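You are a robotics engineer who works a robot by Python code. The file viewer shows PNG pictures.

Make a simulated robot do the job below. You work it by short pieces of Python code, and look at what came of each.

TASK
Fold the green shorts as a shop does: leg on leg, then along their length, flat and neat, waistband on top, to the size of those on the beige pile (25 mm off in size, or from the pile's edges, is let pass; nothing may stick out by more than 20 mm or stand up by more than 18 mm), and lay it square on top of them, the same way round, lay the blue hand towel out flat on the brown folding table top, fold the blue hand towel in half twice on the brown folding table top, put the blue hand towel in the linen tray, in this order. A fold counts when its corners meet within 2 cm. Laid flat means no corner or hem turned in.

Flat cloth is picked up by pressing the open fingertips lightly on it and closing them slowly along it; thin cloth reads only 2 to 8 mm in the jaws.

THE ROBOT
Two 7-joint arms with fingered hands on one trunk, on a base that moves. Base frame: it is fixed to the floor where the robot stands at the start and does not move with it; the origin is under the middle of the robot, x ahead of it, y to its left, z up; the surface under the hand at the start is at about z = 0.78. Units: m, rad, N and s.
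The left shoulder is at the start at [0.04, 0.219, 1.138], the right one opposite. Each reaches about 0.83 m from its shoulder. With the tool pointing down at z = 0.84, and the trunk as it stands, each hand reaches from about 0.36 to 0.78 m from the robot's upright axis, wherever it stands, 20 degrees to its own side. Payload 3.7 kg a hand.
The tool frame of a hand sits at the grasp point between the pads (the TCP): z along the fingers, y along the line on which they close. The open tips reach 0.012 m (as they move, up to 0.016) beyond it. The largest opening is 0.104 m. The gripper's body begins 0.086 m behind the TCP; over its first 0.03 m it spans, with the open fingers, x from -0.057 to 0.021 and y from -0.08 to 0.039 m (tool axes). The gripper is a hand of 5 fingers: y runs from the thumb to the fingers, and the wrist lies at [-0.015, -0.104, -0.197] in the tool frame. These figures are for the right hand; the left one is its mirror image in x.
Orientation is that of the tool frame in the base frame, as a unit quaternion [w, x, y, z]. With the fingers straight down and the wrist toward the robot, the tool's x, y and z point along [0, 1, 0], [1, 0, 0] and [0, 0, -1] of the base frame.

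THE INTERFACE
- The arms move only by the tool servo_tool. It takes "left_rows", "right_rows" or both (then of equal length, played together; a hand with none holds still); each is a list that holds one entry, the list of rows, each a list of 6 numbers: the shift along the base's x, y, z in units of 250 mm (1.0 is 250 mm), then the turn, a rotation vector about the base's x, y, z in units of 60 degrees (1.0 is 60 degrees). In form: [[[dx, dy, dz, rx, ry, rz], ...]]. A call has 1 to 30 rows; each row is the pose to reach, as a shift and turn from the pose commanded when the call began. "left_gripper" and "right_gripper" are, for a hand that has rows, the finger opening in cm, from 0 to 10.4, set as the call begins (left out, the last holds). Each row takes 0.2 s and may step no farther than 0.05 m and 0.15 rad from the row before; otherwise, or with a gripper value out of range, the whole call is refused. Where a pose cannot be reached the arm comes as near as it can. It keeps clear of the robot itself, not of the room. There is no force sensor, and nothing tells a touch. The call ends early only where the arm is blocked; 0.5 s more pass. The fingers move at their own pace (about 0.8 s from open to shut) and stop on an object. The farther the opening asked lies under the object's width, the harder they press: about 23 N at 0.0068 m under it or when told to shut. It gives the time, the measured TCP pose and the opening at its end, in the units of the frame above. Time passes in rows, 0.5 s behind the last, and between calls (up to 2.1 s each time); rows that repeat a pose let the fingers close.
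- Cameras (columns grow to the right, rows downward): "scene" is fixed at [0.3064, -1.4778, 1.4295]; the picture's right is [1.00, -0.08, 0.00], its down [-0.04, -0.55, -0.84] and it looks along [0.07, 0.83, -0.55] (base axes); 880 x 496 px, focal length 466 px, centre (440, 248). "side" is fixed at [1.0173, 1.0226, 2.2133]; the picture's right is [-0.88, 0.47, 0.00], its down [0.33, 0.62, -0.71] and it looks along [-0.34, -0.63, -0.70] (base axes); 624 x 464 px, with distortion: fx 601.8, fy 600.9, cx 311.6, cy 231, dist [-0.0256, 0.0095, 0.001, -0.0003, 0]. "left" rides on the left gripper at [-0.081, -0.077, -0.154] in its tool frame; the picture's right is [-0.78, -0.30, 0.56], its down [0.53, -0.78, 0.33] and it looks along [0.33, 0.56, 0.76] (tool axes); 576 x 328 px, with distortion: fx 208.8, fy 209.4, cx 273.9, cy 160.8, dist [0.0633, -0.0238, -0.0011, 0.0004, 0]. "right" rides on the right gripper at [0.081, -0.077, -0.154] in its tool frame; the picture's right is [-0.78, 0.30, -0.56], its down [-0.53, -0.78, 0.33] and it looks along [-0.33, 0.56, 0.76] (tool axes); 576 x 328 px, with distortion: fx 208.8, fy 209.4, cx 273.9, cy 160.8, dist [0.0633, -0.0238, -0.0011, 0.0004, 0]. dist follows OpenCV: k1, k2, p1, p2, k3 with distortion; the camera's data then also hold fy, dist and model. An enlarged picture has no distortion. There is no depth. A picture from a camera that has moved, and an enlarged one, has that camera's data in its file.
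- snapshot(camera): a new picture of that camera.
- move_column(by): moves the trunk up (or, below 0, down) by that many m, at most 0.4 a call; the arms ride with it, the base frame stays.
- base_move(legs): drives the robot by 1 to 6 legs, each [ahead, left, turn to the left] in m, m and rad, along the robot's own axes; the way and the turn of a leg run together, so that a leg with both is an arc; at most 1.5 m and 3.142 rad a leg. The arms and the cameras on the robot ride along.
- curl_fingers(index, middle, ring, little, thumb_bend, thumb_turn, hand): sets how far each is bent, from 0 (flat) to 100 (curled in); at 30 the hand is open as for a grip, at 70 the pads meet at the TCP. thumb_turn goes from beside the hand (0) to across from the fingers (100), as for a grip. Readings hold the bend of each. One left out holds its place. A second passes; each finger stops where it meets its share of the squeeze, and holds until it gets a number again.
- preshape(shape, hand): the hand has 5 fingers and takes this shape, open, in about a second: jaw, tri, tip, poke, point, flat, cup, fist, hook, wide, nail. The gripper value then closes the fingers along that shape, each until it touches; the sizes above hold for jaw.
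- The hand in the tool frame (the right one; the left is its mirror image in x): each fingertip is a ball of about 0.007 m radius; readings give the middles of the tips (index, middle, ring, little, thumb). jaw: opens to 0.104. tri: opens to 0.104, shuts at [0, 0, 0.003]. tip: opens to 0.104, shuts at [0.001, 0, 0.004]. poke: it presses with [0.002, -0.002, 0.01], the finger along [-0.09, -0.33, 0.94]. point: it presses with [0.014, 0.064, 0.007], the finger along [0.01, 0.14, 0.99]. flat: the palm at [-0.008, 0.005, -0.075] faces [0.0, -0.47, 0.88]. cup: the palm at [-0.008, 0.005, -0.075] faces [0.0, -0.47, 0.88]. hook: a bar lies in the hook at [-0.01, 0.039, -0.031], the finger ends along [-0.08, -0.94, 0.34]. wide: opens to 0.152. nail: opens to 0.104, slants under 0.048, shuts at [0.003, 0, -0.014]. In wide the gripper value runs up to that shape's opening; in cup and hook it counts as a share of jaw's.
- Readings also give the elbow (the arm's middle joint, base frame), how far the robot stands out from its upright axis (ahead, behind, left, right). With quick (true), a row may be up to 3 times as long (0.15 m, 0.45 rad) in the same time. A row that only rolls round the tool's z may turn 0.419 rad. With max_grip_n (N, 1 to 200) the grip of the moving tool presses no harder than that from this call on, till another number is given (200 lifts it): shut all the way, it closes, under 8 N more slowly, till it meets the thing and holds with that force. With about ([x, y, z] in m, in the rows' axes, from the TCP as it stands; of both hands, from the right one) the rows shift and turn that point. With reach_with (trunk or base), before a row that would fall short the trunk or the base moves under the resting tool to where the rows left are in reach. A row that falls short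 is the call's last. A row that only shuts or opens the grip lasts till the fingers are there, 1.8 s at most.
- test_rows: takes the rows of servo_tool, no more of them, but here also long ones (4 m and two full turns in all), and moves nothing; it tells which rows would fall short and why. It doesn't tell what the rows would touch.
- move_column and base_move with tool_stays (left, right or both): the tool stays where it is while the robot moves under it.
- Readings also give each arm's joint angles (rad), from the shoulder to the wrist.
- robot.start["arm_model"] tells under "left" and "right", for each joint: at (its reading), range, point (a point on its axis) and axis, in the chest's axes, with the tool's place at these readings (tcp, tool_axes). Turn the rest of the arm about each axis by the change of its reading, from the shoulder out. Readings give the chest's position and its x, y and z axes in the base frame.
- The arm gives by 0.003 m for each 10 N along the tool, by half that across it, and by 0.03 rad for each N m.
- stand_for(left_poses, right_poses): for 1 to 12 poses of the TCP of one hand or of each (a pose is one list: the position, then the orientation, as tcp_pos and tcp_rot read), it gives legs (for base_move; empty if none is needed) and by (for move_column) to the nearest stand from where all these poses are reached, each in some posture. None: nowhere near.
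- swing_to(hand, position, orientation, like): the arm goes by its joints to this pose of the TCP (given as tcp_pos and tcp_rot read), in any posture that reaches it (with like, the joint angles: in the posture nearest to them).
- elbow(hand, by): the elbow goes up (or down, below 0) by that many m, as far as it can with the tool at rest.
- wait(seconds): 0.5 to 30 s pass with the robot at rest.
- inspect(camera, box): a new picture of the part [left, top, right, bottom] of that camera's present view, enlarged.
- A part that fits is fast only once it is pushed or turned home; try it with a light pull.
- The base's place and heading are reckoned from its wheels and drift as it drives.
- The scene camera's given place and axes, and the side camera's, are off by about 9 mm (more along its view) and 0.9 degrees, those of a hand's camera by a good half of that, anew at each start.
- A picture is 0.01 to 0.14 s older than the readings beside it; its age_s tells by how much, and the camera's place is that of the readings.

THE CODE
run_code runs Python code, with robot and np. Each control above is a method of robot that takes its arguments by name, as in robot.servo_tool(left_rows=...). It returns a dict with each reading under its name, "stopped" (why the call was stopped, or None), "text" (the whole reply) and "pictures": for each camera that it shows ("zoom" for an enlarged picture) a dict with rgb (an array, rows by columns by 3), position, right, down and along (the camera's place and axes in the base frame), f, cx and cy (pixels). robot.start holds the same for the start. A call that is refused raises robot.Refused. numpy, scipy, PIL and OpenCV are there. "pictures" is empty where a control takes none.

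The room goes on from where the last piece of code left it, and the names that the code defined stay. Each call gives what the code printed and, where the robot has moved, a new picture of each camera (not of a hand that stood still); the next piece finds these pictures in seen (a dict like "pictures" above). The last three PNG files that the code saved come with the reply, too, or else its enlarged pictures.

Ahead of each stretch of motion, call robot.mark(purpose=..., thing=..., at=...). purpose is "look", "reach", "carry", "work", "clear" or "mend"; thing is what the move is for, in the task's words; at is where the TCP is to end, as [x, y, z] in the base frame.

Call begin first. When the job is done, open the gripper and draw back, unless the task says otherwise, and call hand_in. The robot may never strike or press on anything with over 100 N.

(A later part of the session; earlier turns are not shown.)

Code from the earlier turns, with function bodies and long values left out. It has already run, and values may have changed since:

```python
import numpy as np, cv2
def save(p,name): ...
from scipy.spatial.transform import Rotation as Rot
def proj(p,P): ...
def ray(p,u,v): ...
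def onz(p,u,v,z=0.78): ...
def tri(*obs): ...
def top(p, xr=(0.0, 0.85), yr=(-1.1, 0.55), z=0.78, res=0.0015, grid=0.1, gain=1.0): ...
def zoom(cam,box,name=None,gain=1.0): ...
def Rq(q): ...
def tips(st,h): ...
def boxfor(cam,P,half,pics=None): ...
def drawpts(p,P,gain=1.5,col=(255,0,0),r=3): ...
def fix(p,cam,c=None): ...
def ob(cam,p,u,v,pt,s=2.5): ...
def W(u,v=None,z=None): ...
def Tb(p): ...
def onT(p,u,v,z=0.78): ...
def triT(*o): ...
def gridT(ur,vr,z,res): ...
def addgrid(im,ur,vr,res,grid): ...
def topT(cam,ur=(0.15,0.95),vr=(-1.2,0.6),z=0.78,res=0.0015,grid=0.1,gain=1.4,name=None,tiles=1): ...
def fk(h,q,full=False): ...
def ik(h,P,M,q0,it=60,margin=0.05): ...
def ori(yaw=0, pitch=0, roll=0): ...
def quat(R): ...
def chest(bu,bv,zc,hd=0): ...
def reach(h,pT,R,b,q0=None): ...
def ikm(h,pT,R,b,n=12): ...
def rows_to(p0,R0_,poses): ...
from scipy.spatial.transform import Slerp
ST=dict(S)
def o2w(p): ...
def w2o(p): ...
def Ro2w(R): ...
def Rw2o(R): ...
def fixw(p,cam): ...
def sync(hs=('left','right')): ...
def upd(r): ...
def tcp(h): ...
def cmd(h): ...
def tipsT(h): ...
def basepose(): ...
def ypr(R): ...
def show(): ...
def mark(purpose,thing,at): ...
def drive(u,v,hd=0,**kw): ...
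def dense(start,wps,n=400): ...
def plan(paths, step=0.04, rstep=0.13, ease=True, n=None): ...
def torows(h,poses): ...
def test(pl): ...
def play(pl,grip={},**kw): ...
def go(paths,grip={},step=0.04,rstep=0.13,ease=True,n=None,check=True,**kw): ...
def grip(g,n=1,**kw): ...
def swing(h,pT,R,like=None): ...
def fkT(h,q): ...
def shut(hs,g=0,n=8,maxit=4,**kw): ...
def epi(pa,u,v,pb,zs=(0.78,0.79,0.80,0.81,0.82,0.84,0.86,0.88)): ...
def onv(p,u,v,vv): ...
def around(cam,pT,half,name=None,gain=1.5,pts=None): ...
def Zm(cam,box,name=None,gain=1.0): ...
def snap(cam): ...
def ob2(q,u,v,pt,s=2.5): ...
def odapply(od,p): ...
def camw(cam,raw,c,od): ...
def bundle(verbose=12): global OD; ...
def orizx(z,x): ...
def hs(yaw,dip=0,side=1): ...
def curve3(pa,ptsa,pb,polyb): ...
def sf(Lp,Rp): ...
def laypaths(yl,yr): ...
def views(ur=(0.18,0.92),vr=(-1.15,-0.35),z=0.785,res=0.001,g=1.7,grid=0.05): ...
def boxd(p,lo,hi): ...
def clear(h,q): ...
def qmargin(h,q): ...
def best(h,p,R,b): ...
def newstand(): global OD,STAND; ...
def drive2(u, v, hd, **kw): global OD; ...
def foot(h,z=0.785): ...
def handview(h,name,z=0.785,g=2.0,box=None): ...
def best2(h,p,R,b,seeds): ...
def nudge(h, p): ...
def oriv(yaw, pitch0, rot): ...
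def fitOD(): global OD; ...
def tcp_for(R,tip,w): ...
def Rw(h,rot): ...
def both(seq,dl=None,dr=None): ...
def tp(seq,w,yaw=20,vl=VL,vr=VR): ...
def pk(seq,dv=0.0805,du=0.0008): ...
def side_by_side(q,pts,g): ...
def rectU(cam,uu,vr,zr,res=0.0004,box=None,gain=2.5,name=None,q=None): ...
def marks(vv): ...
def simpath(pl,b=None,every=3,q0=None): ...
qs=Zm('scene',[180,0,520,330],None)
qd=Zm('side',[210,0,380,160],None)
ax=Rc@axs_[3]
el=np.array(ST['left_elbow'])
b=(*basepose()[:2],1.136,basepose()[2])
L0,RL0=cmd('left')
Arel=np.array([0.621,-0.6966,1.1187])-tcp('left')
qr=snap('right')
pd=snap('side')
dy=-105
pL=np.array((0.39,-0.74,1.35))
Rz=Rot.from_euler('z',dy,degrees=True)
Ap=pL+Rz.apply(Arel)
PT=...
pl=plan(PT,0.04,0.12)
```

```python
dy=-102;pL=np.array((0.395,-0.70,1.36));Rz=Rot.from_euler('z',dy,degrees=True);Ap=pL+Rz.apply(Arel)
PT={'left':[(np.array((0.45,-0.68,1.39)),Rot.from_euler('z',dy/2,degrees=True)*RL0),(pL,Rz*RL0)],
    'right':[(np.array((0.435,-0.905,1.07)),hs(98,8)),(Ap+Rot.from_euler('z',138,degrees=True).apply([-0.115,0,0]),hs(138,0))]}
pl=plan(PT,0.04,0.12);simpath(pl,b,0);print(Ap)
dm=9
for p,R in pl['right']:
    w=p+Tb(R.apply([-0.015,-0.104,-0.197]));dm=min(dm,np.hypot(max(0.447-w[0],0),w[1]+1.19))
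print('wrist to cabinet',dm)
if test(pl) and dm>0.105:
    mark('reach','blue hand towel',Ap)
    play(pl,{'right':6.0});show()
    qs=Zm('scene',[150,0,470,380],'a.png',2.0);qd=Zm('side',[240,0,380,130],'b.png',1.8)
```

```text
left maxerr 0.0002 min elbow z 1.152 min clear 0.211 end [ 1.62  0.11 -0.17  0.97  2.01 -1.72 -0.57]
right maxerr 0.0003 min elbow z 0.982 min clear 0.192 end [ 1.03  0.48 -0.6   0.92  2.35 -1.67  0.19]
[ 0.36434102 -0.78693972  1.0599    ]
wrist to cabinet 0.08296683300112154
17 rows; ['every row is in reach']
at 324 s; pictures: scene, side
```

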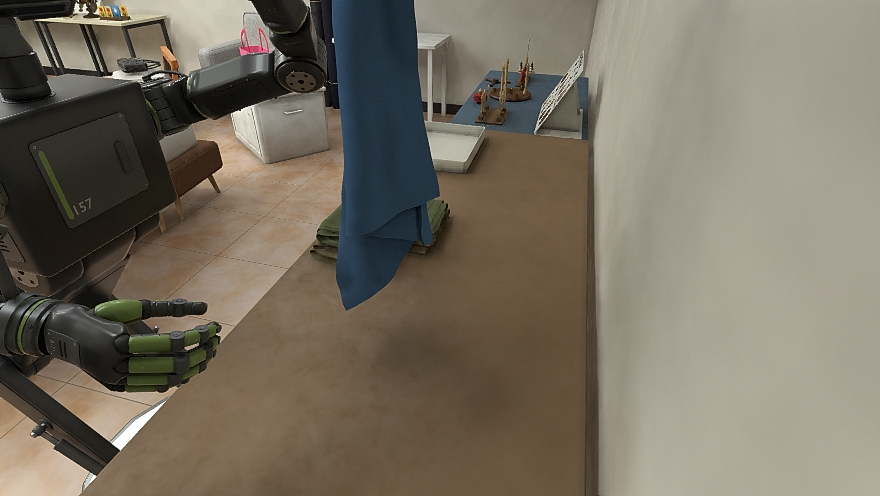

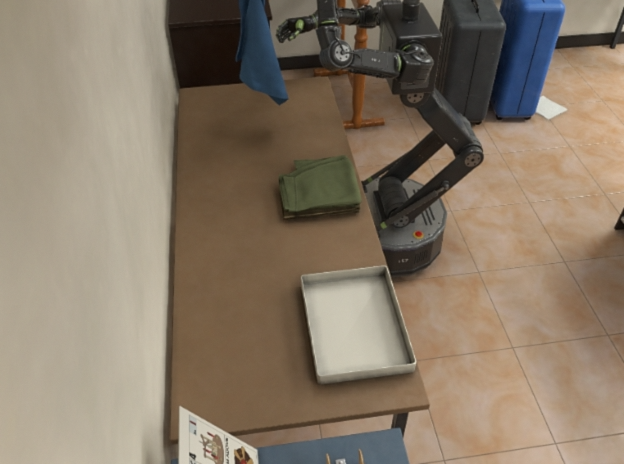

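```python
PT['right']=[(np.array((0.428,-0.885,1.085)),hs(100,20)),(Ap+Rot.from_euler('z',138,degrees=True).apply([-0.115,0,0]),hs(138,4))]
pl=plan(PT,0.04,0.12);simpath(pl,b,0)
dm=9
for p,R in pl['right']:
    w=p+Tb(R.apply([-0.015,-0.104,-0.197]));dm=min(dm,np.linalg.norm([max(0.447-w[0],0),w[1]+1.19,max(w[2]-1.04,0)]))
print('wrist to cabinet',dm)
if dm>0.105:
    mark('reach','blue hand towel',Ap)
    play(pl,{'right':6.0});show()
    qs=Zm('scene',[150,0,470,380],'a.png',2.0);qd=Zm('side',[240,0,380,130],'b.png',1.8)
```

```text
left maxerr 0.0002 min elbow z 1.152 min clear 0.211 end [ 1.62  0.11 -0.17  0.97  2.01 -1.72 -0.57]
right maxerr 0.0003 min elbow z 0.999 min clear 0.19 end [ 1.05  0.49 -0.6   0.93  2.31 -1.67  0.17]
wrist to cabinet 0.1148371633659549
t 327.8 base [-0.048 -0.724 -1.549] chest z 1.1341
left [ 0.3957 -0.6993  1.3612] [-110.6   50.     0. ] w 0.0001 q [ 1.64  0.19 -0.3   0.98  2.15 -1.66 -0.59] elb [ 0.31 -0.46  1.18]
right [ 0.4498 -0.8642  1.0595] [48.1  0.1 86.1] w 0.0602 q [ 1.03  0.48 -0.56  0.97  2.28 -1.66  0.19] elb [ 0.24 -1.09  1.01]
at 329 s; pictures: scene, right, left, side, a.png, b.png
```

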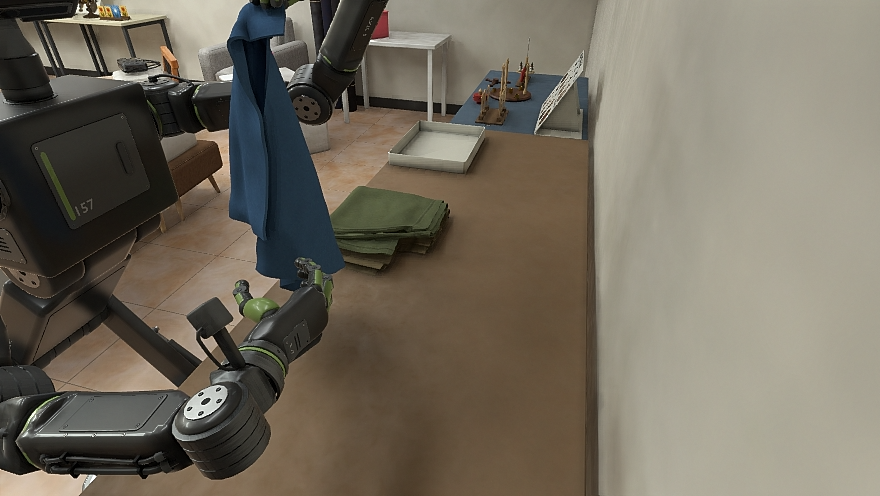

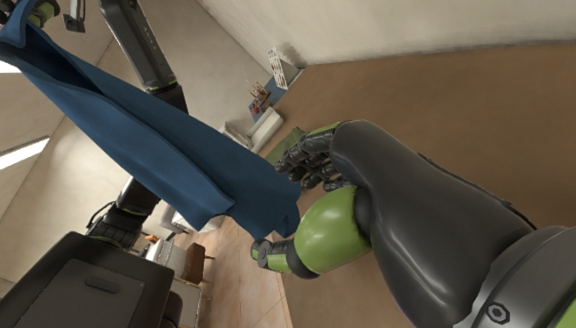

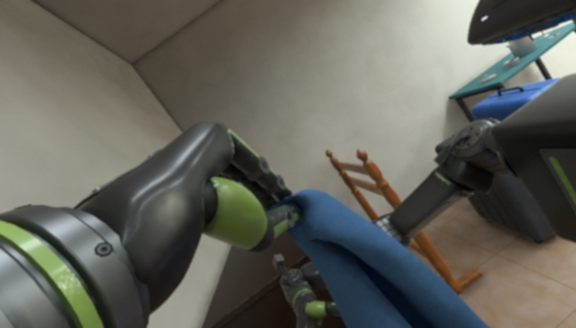

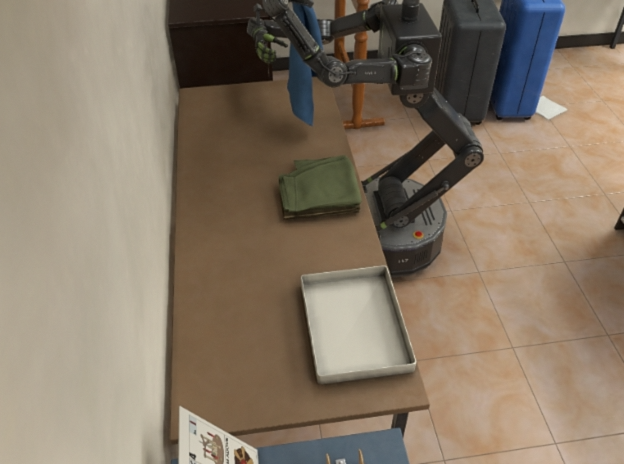

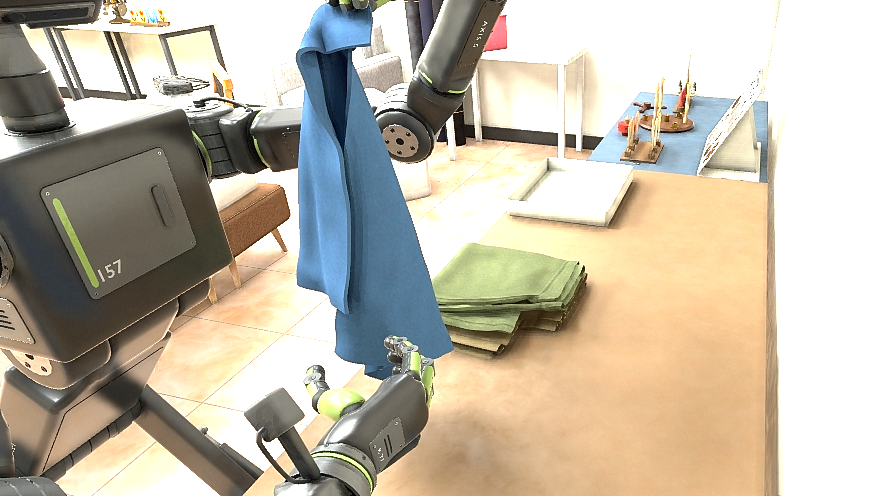

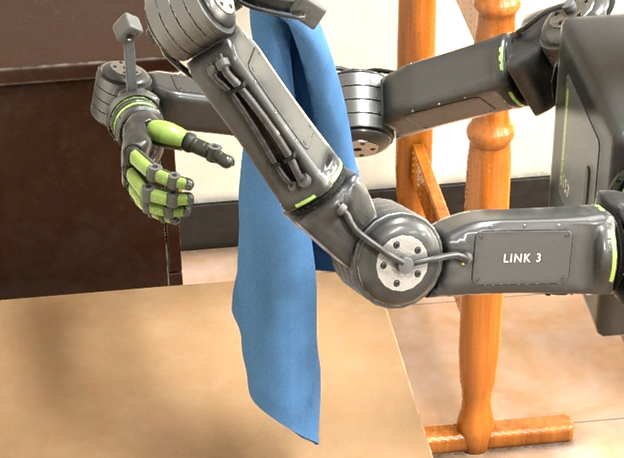

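```python
qs=Zm('scene',[205,130,315,270],'a.png',2.4);qr=Zm('right',[130,130,290,270],'b.png',2.4)
```

```text
at 330 s; pictures: a.png, b.png
```

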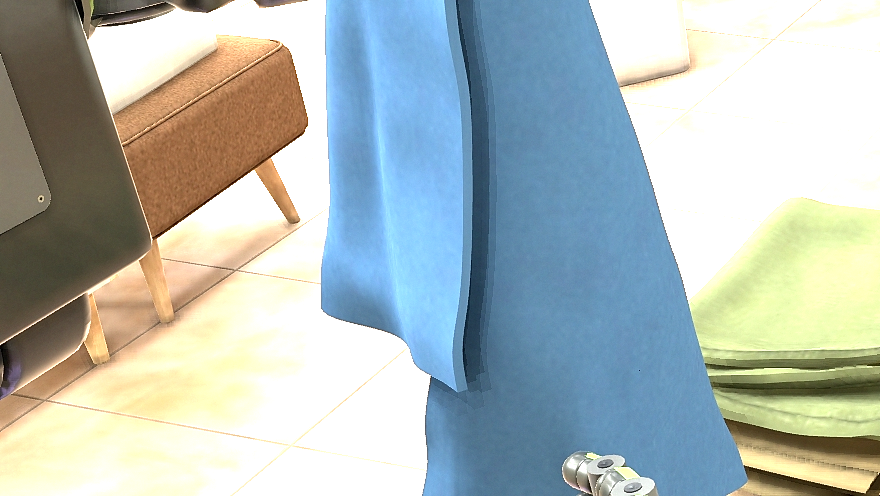

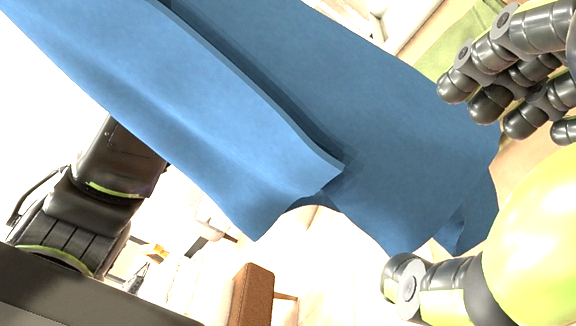

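```python
print('A',triT((qs,462,390),(qr,342,168)),'scene@z',onT(qs,462,390,1.061).round(4),'hand@z',onT(qr,342,168,1.061).round(4))
print('hem',triT((qs,412,358),(qr,318,193)),triT((qs,322,310),(qr,254,241)))
for p in[(458,330),(466,230),(464,110)]:
    curve3(qs,[p],qr,[(342,168),(300,137),(260,93),(200,38),(160,0)])
print(Tb(qr['position']))
pts=tipsT('right');print(pts.round(3));print(proj(qs,W(pts)).round(0))
```

```text
A (array([ 0.3911, -0.7911,  1.0592]), [0.0023, 0.0023]) scene@z [ 0.3897 -0.7919  1.061 ] hand@z [ 0.3971 -0.799   1.061 ]
hem (array([ 0.3523, -0.765 ,  1.0509]), [0.0058, 0.0058]) (array([ 0.2765, -0.7287,  1.0457]), [0.0023, 0.0023])
(458, 330) [([0.408, -0.809, 1.102], [285.0, 121.0], 0.0001)]
(466, 230) [([0.411, -0.796, 1.139], [222.0, 59.0], 0.0001)]
(464, 110) [([0.407, -0.773, 1.176], [160.0, 0.0], 0.0048)]
[ 0.50957856 -1.0178565   1.15030626]
[[ 0.471 -0.833  1.066]
 [ 0.472 -0.835  1.048]
 [ 0.477 -0.837  1.033]
 [ 0.487 -0.845  1.018]
 [ 0.422 -0.891  1.059]]
[[589. 468.]
 [596. 509.]
 [611. 546.]
 [631. 594.]
 [387. 551.]]
at 330 s; pictures: none, as the robot has not moved
```

```python
Pg=np.array([0.3685,-0.7865,1.079]);d=np.array([np.cos(np.radians(146)),np.sin(np.radians(146)),0])
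mark('reach','blue hand towel',Pg)
go({'right':[(Pg-0.055*d,hs(141,2)),(Pg,hs(142,0))]},grip={'right':4.4},step=0.022,check=False)
show()
qs=Zm('scene',[205,130,325,300],None);save(drawpts(qs,W(tipsT('right')),2.4),'a.png');qr=Zm('right',[190,130,350,280],'b.png',2.4)
```

```text
t 332.0 base [-0.048 -0.724 -1.549] chest z 1.1363
left [ 0.3958 -0.6993  1.3612] [-1.104e+02  5.000e+01 -1.000e-01] w 0.0001 q [ 1.64  0.19 -0.3   0.98  2.14 -1.66 -0.59] elb [ 0.31 -0.46  1.18]
right [ 0.3698 -0.7864  1.0787] [52.2  0.2 89.8] w 0.0447 q [ 0.85  0.5  -0.56  1.47  2.31 -1.4   0.41] elb [ 0.21 -1.09  0.96]
at 333 s; pictures: scene, right, side, a.png, b.png
```

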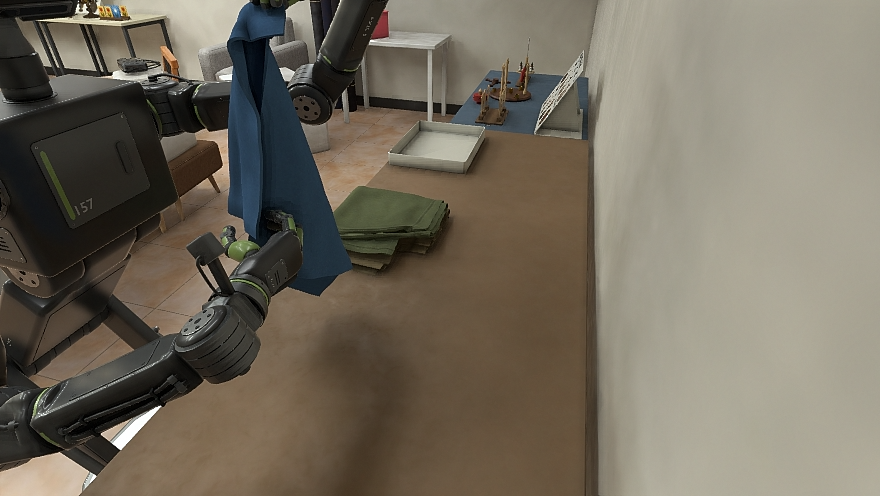

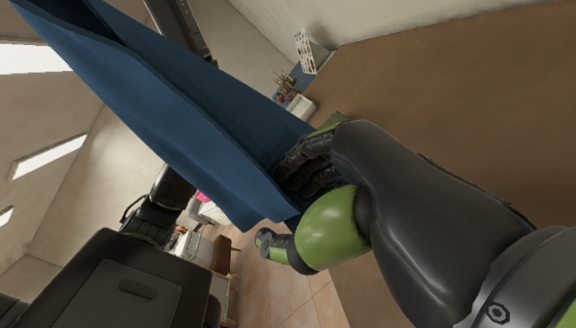

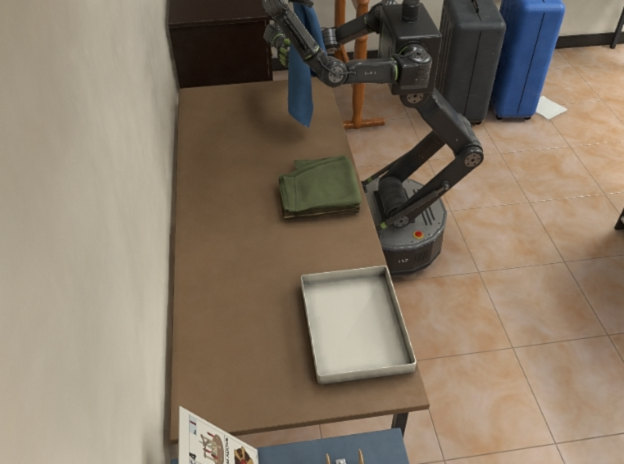

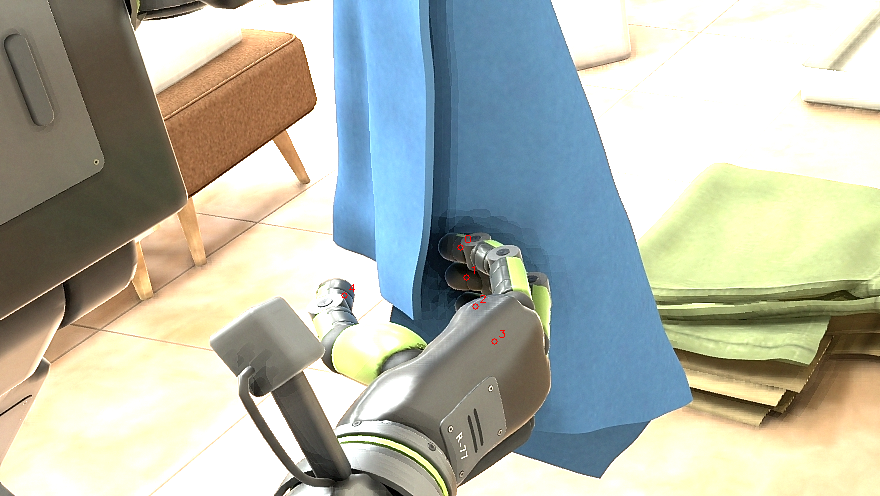

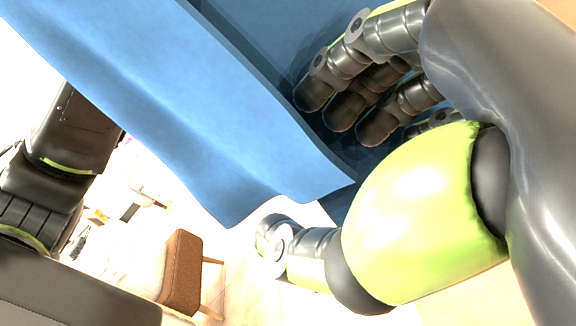

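```python
A_,e=triT((qs,418,319),(qr,356,183));print(A_,e)
p,R=tcp('right'),cmd('right')[1]
def intool(h,X): return Rq(ST[h+'_tcp_rot']).inv().apply(w2o(W(X))-np.array(ST[h+'_tcp_pos'])).round(4)
print('A in tool',intool('right',A_),intool('right',onT(qs,418,319,1.06)),intool('right',onT(qr,356,183,1.06)))
o=curve3(qs,[(416,270),(424,220)],qr,[(356,183),(310,140),(280,103),(240,60),(180,0)])
for x in o: print(intool('right',x[0][0]))
print('hem',intool('right',triT((qs,381,296),(qr,305,204))[0]))
```

```text
[ 0.3806 -0.7995  1.063 ] [0.0019, 0.0019]
A in tool [-0.0157 -0.0038 -0.0166] [-0.0187 -0.0013 -0.008 ] [-0.0187 -0.0034 -0.0153]
(416, 270) [([0.387, -0.8, 1.094], [299.0, 127.0], 0.0)]
(424, 220) [([0.39, -0.79, 1.117], [253.0, 74.0], 0.0001)]
[ 0.0152 -0.0001 -0.022 ]
[ 0.0382  0.0097 -0.0183]
hem [-0.0097 -0.013   0.0051]
at 333 s; pictures: none, as the robot has not moved
```

```python
Pg2=Pg+np.array([0,0,0.007])+0.002*d
play({'right':[(Pg2,hs(142,0))]*7},{'right':0})
print(ST['right_width'],ST['right_bend'],np.round(ST['right_fingertips'],4).tolist())
qs=Zm('scene',[205,130,325,300],'a.png',2.4);qr=Zm('right',[190,130,350,280],'b.png',2.4)
```

```text
0.0092 [64.0, 69.0, 71.0, 71.0, 67.0, 100.0] [[0.0067, 0.0161, 0.0037], [-0.0108, 0.0089, 0.0041], [-0.026, 0.0012, 0.0011], [-0.0428, 0.0067, -0.0119], [0.0004, -0.0118, 0.0032]]
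at 338 s; pictures: scene, right, side, a.png, b.png
```

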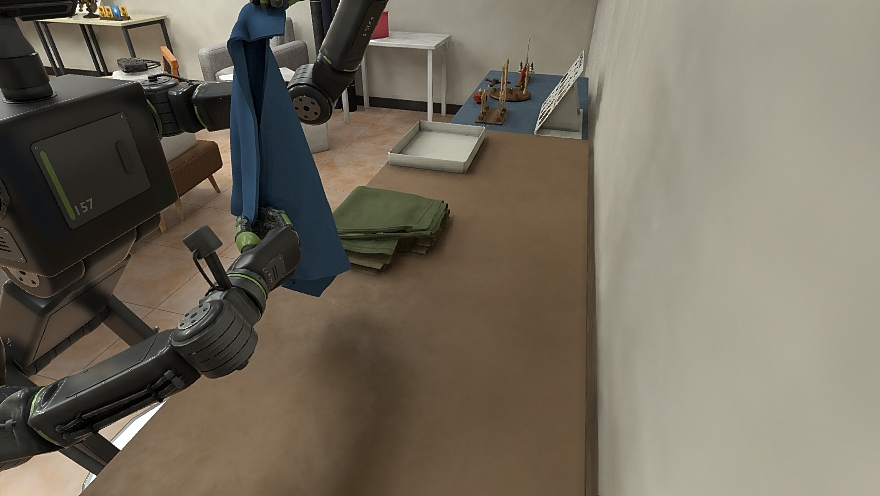

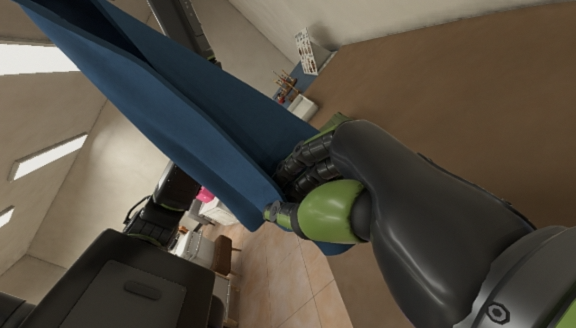

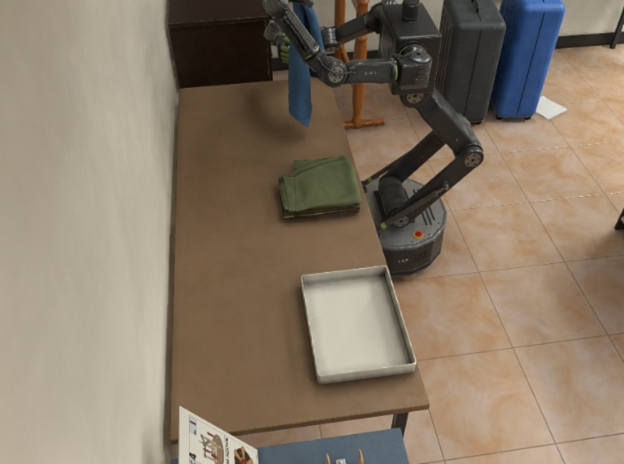

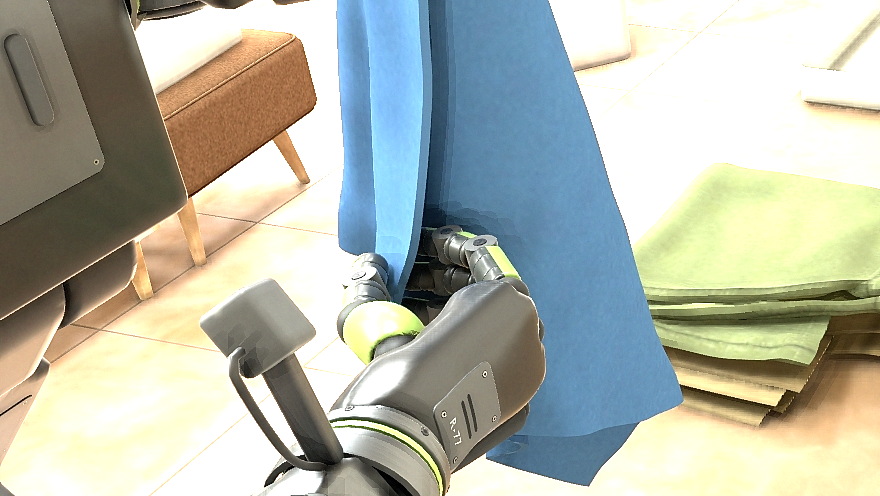

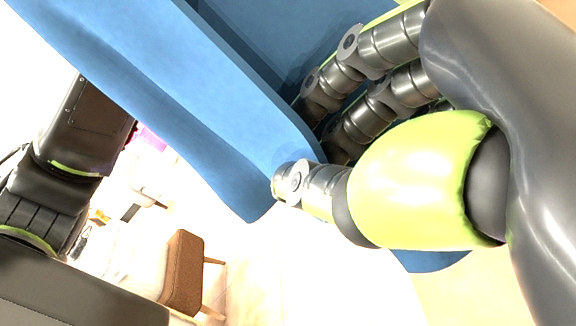

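```python
upd(robot.wait(seconds=0.8))
print(ST['right_width'],ST['right_bend'],np.round(ST['right_fingertips'],4).tolist())
qs=Zm('scene',[225,190,305,280],'a.png',2.6);qr=Zm('right',[240,160,340,250],'b.png',2.6)
```

```text
0.0 [66.0, 70.0, 71.0, 71.0, 70.0, 100.0] [[0.0064, 0.0138, 0.0037], [-0.009, 0.0041, 0.0065], [-0.0265, 0.0023, 0.0012], [-0.0418, 0.0048, -0.0118], [0.0026, -0.0005, 0.002]]
at 341 s; pictures: scene, side, a.png, b.png
```

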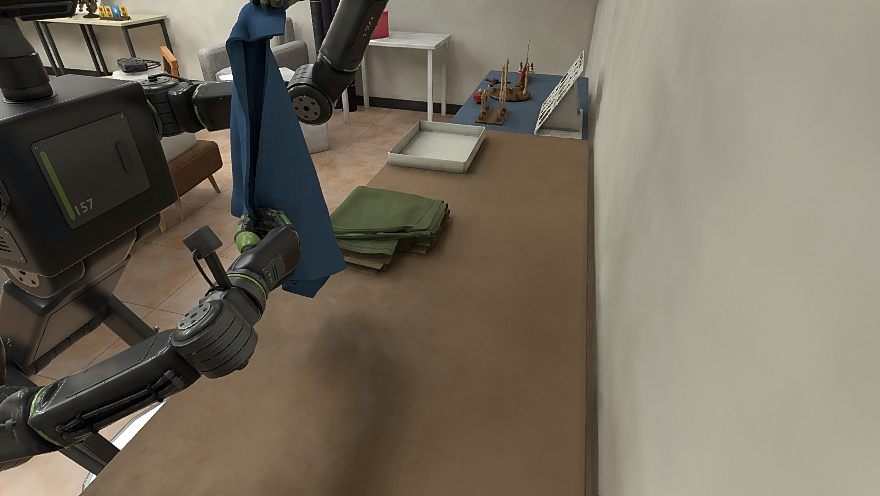

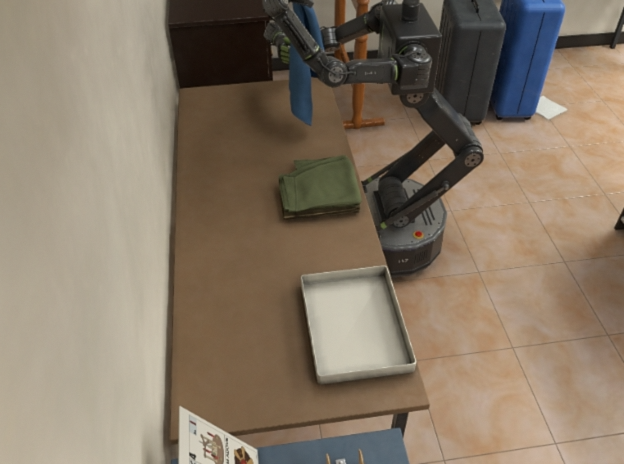

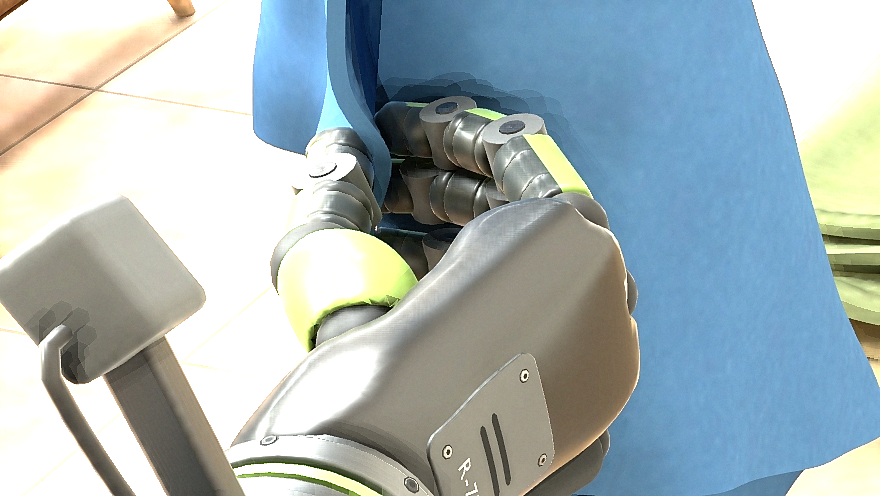

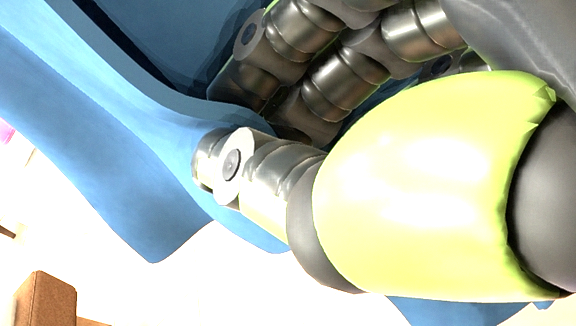

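```python
L0,RL0=cmd('left');R0p,RR0=cmd('right');print(np.linalg.norm(L0-R0p))
L1=np.array([0.385,-0.585,1.345]);RL1=ori(-5,48);RR1=ori(5,48);rel0=R0p-L0;rel1=np.array([0,-0.275,0])
sl=Slerp([0,1],Rot.concatenate([RL0,RL1]));sr=Slerp([0,1],Rot.concatenate([RR0,RR1]))
PS={'left':[],'right':[]}
for s in(0.2,0.4,0.6,0.8,1.0):
    r=(1-s)*rel0+s*rel1;r=r/np.linalg.norm(r)*(0.272 if s<1 else 0.275)
    L=L0+(L1-L0)*s;PS['left'].append((L,sl(s)));PS['right'].append((L+r,sr(s)))
pl=plan(PS,0.035,0.12);b=(*basepose()[:2],1.136,basepose()[2]);simpath(pl,b,4)
dm=9
for p,R in pl['right']:
    w=p+Tb(R.apply([-0.015,-0.104,-0.197]));dm=min(dm,np.linalg.norm([max(0.447-w[0],0),w[1]+1.19,max(w[2]-1.04,0)]))
print('wrist to cabinet',dm);test(pl)
```

```text
0.28837284414120923
left 0 [ 1.62  0.21 -0.31  1.03  2.12 -1.62 -0.57] 0.0001 elb [ 0.31 -0.45  1.17]
left 4 [ 1.51  0.42 -0.32  1.46  1.92 -1.36 -0.27] 0.0001 elb [ 0.29 -0.39  1.14]
left 8 [ 1.5   0.62 -0.38  1.79  1.62 -1.21  0.13] 0.0001 elb [ 0.26 -0.33  1.14]
left 12 [ 1.6   0.74 -0.49  2.03  1.26 -1.3   0.57] 0.0001 elb [ 0.24 -0.3   1.16]
left 16 [ 1.78  0.73 -0.65  2.16  0.97 -1.62  0.89] 0.0001 elb [ 0.24 -0.31  1.2 ]
left 19 [ 1.89  0.68 -0.77  2.18  0.84 -1.84  1.01] 0.0 elb [ 0.24 -0.32  1.23]
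left maxerr 0.0001 min elbow z 1.133 min clear 0.161 end [ 1.89  0.68 -0.77  2.18  0.84 -1.84  1.01]
right 0 [ 0.86  0.53 -0.55  1.5   2.3  -1.38  0.44] 0.0003 elb [ 0.2  -1.1   0.97]
right 4 [ 0.96  0.75 -0.52  1.77  2.08 -1.22  0.56] 0.0 elb [ 0.19 -1.16  1.01]
right 8 [ 1.13  0.94 -0.5   1.98  1.81 -1.17  0.75] 0.0001 elb [ 0.16 -1.2   1.07]
right 12 [ 1.46  0.96 -0.57  2.1   1.47 -1.32  0.96] 0.0001 elb [ 0.17 -1.2   1.13]
right 16 [ 1.79  0.81 -0.74  2.15  1.1  -1.59  1.06] 0.0 elb [ 0.2  -1.17  1.2 ]
right 19 [ 1.94  0.69 -0.87  2.15  0.88 -1.73  1.06] 0.0 elb [ 0.21 -1.14  1.24]
right maxerr 0.0003 min elbow z 0.969 min clear 0.162 end [ 1.94  0.69 -0.87  2.15  0.88 -1.73  1.06]
wrist to cabinet 0.19767987105515117
20 rows; ['every row is in reach']
at 341 s; pictures: scene, side
```

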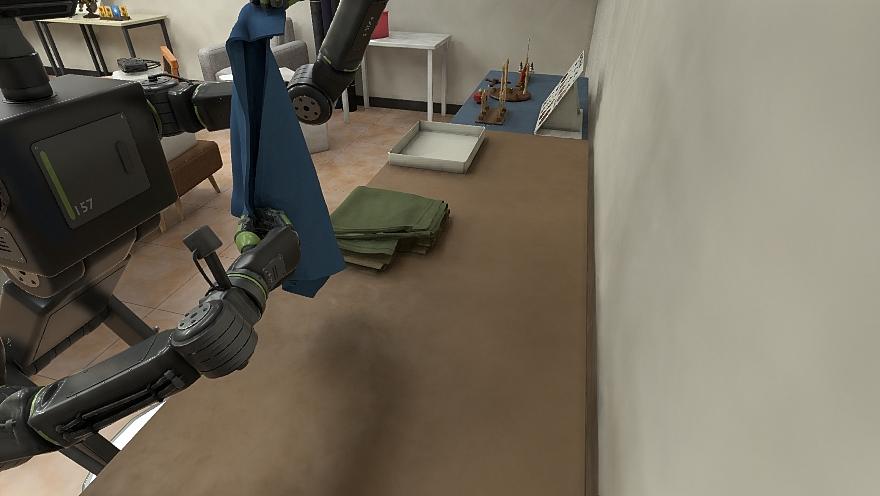

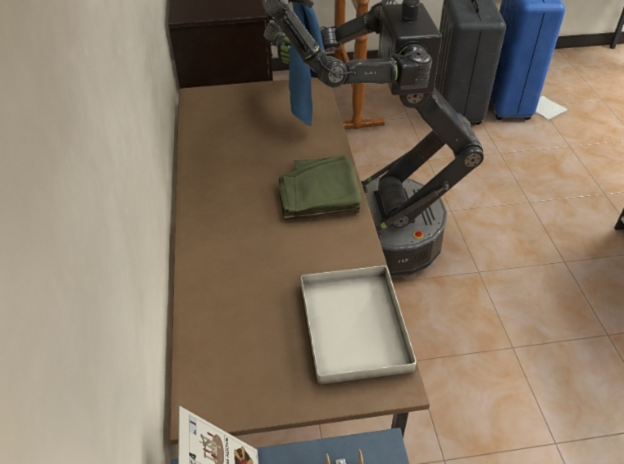

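```python
mark('work','blue hand towel',pl['right'][-1][0])
play(pl);show()
qs=Zm('scene',[120,0,440,380],'a.png',2.2);qd=Zm('side',[240,0,380,150],'b.png',1.8)
```

```text
t 345.7 base [-0.048 -0.724 -1.549] chest z 1.135
left [ 0.3854 -0.5852  1.3449] [-4.7 48.  -0.2] w 0.0001 q [ 1.9   0.7  -0.76  2.18  0.86 -1.83  1.01] elb [ 0.24 -0.32  1.23]
right [ 0.3874 -0.8589  1.3426] [ 5.4 48.1 -0.5] w 0.0 q [ 1.95  0.67 -0.88  2.16  0.87 -1.74  1.07] elb [ 0.22 -1.14  1.24]
at 346 s; pictures: scene, right, left, side, a.png, b.png
```

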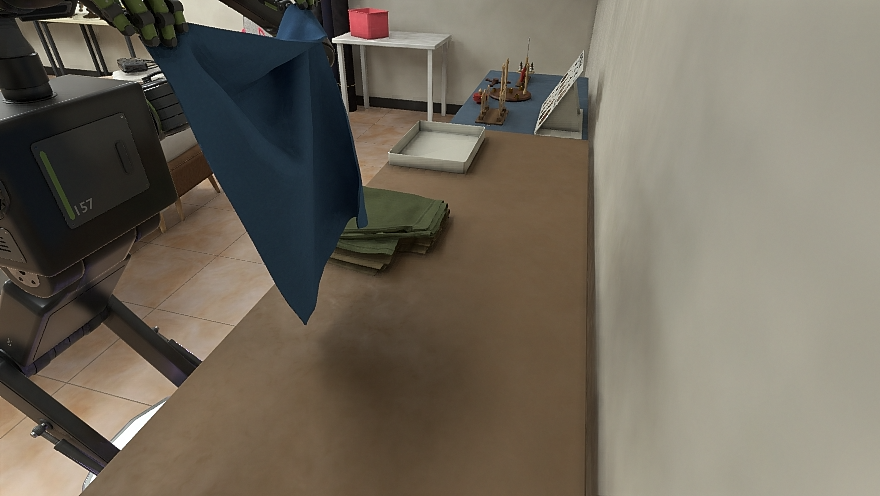

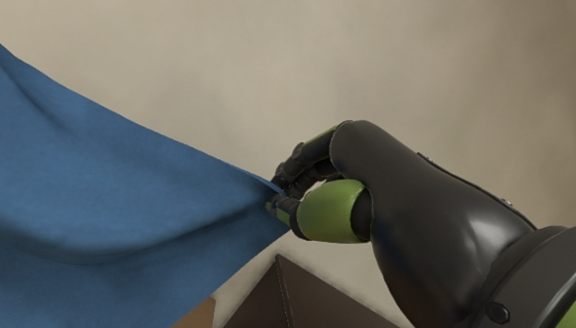

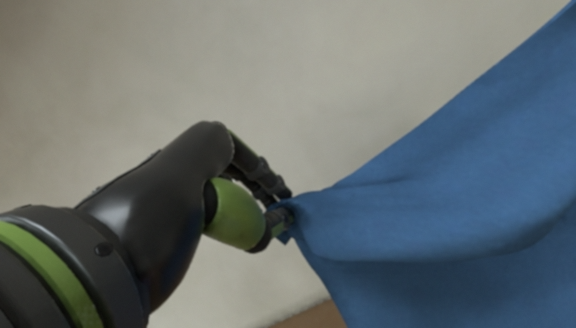

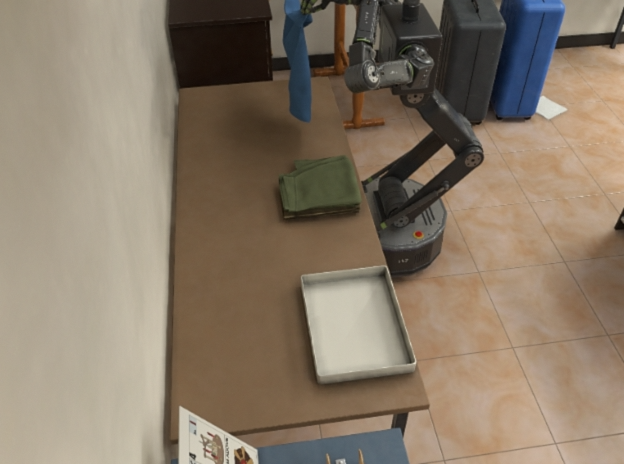

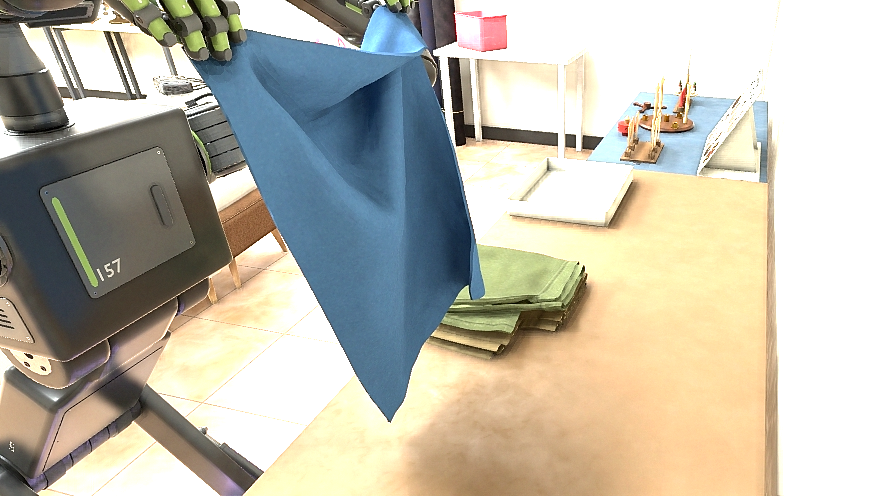

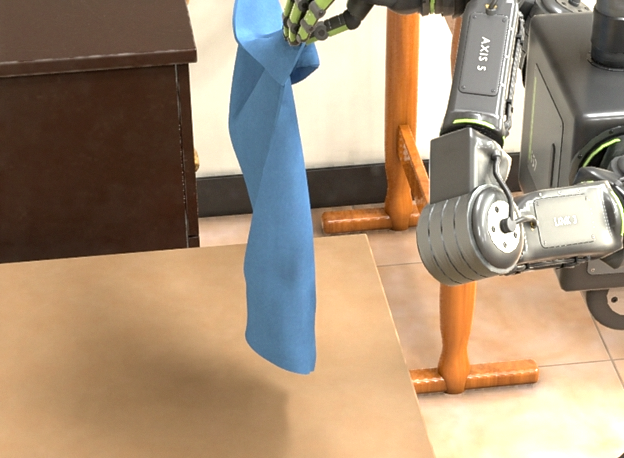

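```python
qs=Zm('scene',[120,0,440,380],None);qd=Zm('side',[262,0,342,135],None);qr=snap('right');ql=snap('left')
save(np.clip(qs['rgb']*2.3,0,255).astype(np.uint8),'a.png');save(np.clip(qd['rgb']*1.9,0,255).astype(np.uint8),'b.png')
for vv in(-0.84,-0.86,-0.88,-0.9): print('B',onv(qs,390,421,vv).round(3))
for vv in(-0.56,-0.6,-0.64): print('D',onv(qs,478,298,vv).round(3))
```

```text
B [ 0.451 -0.84   0.959]
B [ 0.466 -0.86   0.98 ]
B [ 0.481 -0.88   1.002]
B [ 0.496 -0.9    1.023]
D [ 0.439 -0.56   0.955]
D [ 0.458 -0.6    0.981]
D [ 0.477 -0.64   1.008]
at 349 s; pictures: a.png, b.png
```

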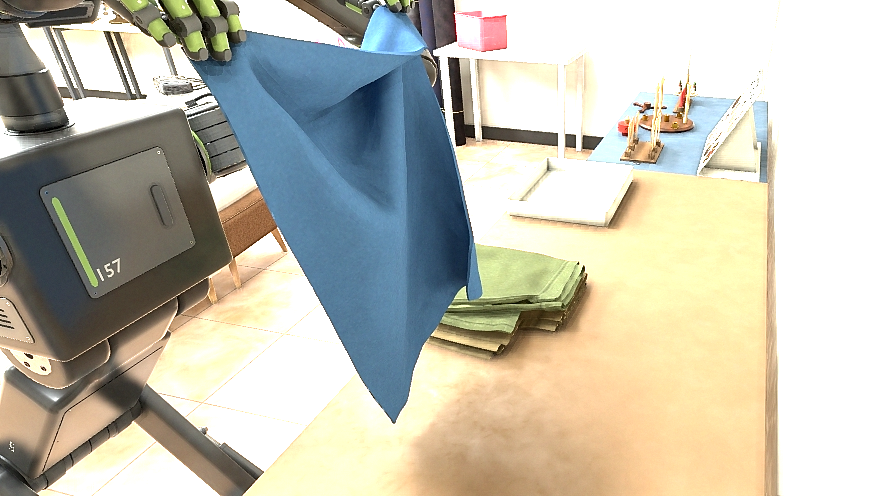

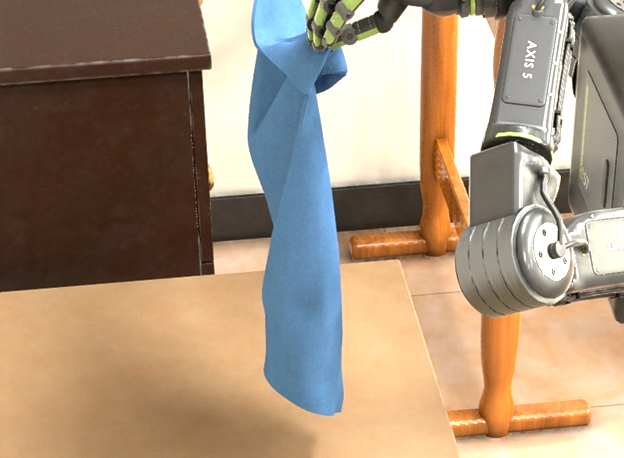

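```python
print('turn',triT((qs,424,52),(qd,255,42)),triT((qs,424,52),(qd,280,72)),triT((qs,424,52),(qd,305,93)))
print('bulge',triT((qs,478,298),(qd,266,376)))
print('D',[onv(qd,337,414,vv).round(3).tolist() for vv in(-0.56,-0.58,-0.6,-0.62)])
print('B',[onv(qs,393,423,vv).round(3).tolist() for vv in(-0.76,-0.78,-0.8,-0.82)])
o=curve3(qs,[(250,33),(300,41),(350,50),(390,54)],qr,[(280,192),(240,172),(180,146),(120,118),(60,84),(0,43)])
print('belly',triT((qs,395,215),(qr,30,255)))
```

```text
turn (array([ 0.4398, -0.6422,  1.3096]), [0.0019, 0.0019]) (array([ 0.4184, -0.5977,  1.2998]), [0.0007, 0.0007]) (array([ 0.3985, -0.5611,  1.2934]), [0.0002, 0.0002])
bulge (array([ 0.4473, -0.5736,  0.9638]), [0.0015, 0.0015])
D [[0.372, -0.56, 0.914], [0.37, -0.58, 0.9], [0.367, -0.6, 0.886], [0.365, -0.62, 0.872]]
B [[0.395, -0.76, 0.871], [0.41, -0.78, 0.892], [0.425, -0.8, 0.914], [0.44, -0.82, 0.935]]
(250, 33) [([0.386, -0.826, 1.348], [248.0, 176.0], 0.0)]
(300, 41) [([0.401, -0.786, 1.338], [203.0, 156.0], 0.0001)]
(350, 50) [([0.422, -0.746, 1.325], [160.0, 137.0], 0.0001)]
(390, 54) [([0.436, -0.701, 1.315], [113.0, 114.0], 0.0001)]
belly (array([ 0.4255, -0.7147,  1.1553]), [0.006, 0.006])
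at 349 s; pictures: none, as the robot has not moved
```

```python
mark('work','blue hand towel',(0.165,-0.875,1.345))
drive2(-0.275,-0.74,0);show()
qs=Zm('scene',[0,0,320,380],None);qd=Zm('side',[300,0,460,190],None)
pts=np.vstack([tipsT('left'),tipsT('right')])
save(drawpts(qs,W(pts),2.2),'a.png');save(drawpts(qd,W(pts),1.7),'b.png')
```

```text
t 351.6 base [-0.281 -0.743 -0.346] chest z 1.1358
left [ 0.1484 -0.5909  1.3442] [-3.8 48.1 -0.2] w 0.0001 q [ 1.9   0.7  -0.77  2.18  0.86 -1.83  1.01] elb [-0.01 -0.33  1.23]
right [ 0.1536 -0.8669  1.3422] [ 6.6 48.1 -0.4] w 0.0 q [ 1.95  0.68 -0.88  2.16  0.87 -1.74  1.07] elb [-0.01 -1.15  1.24]
at 352 s; pictures: scene, right, left, side, a.png, b.png
```

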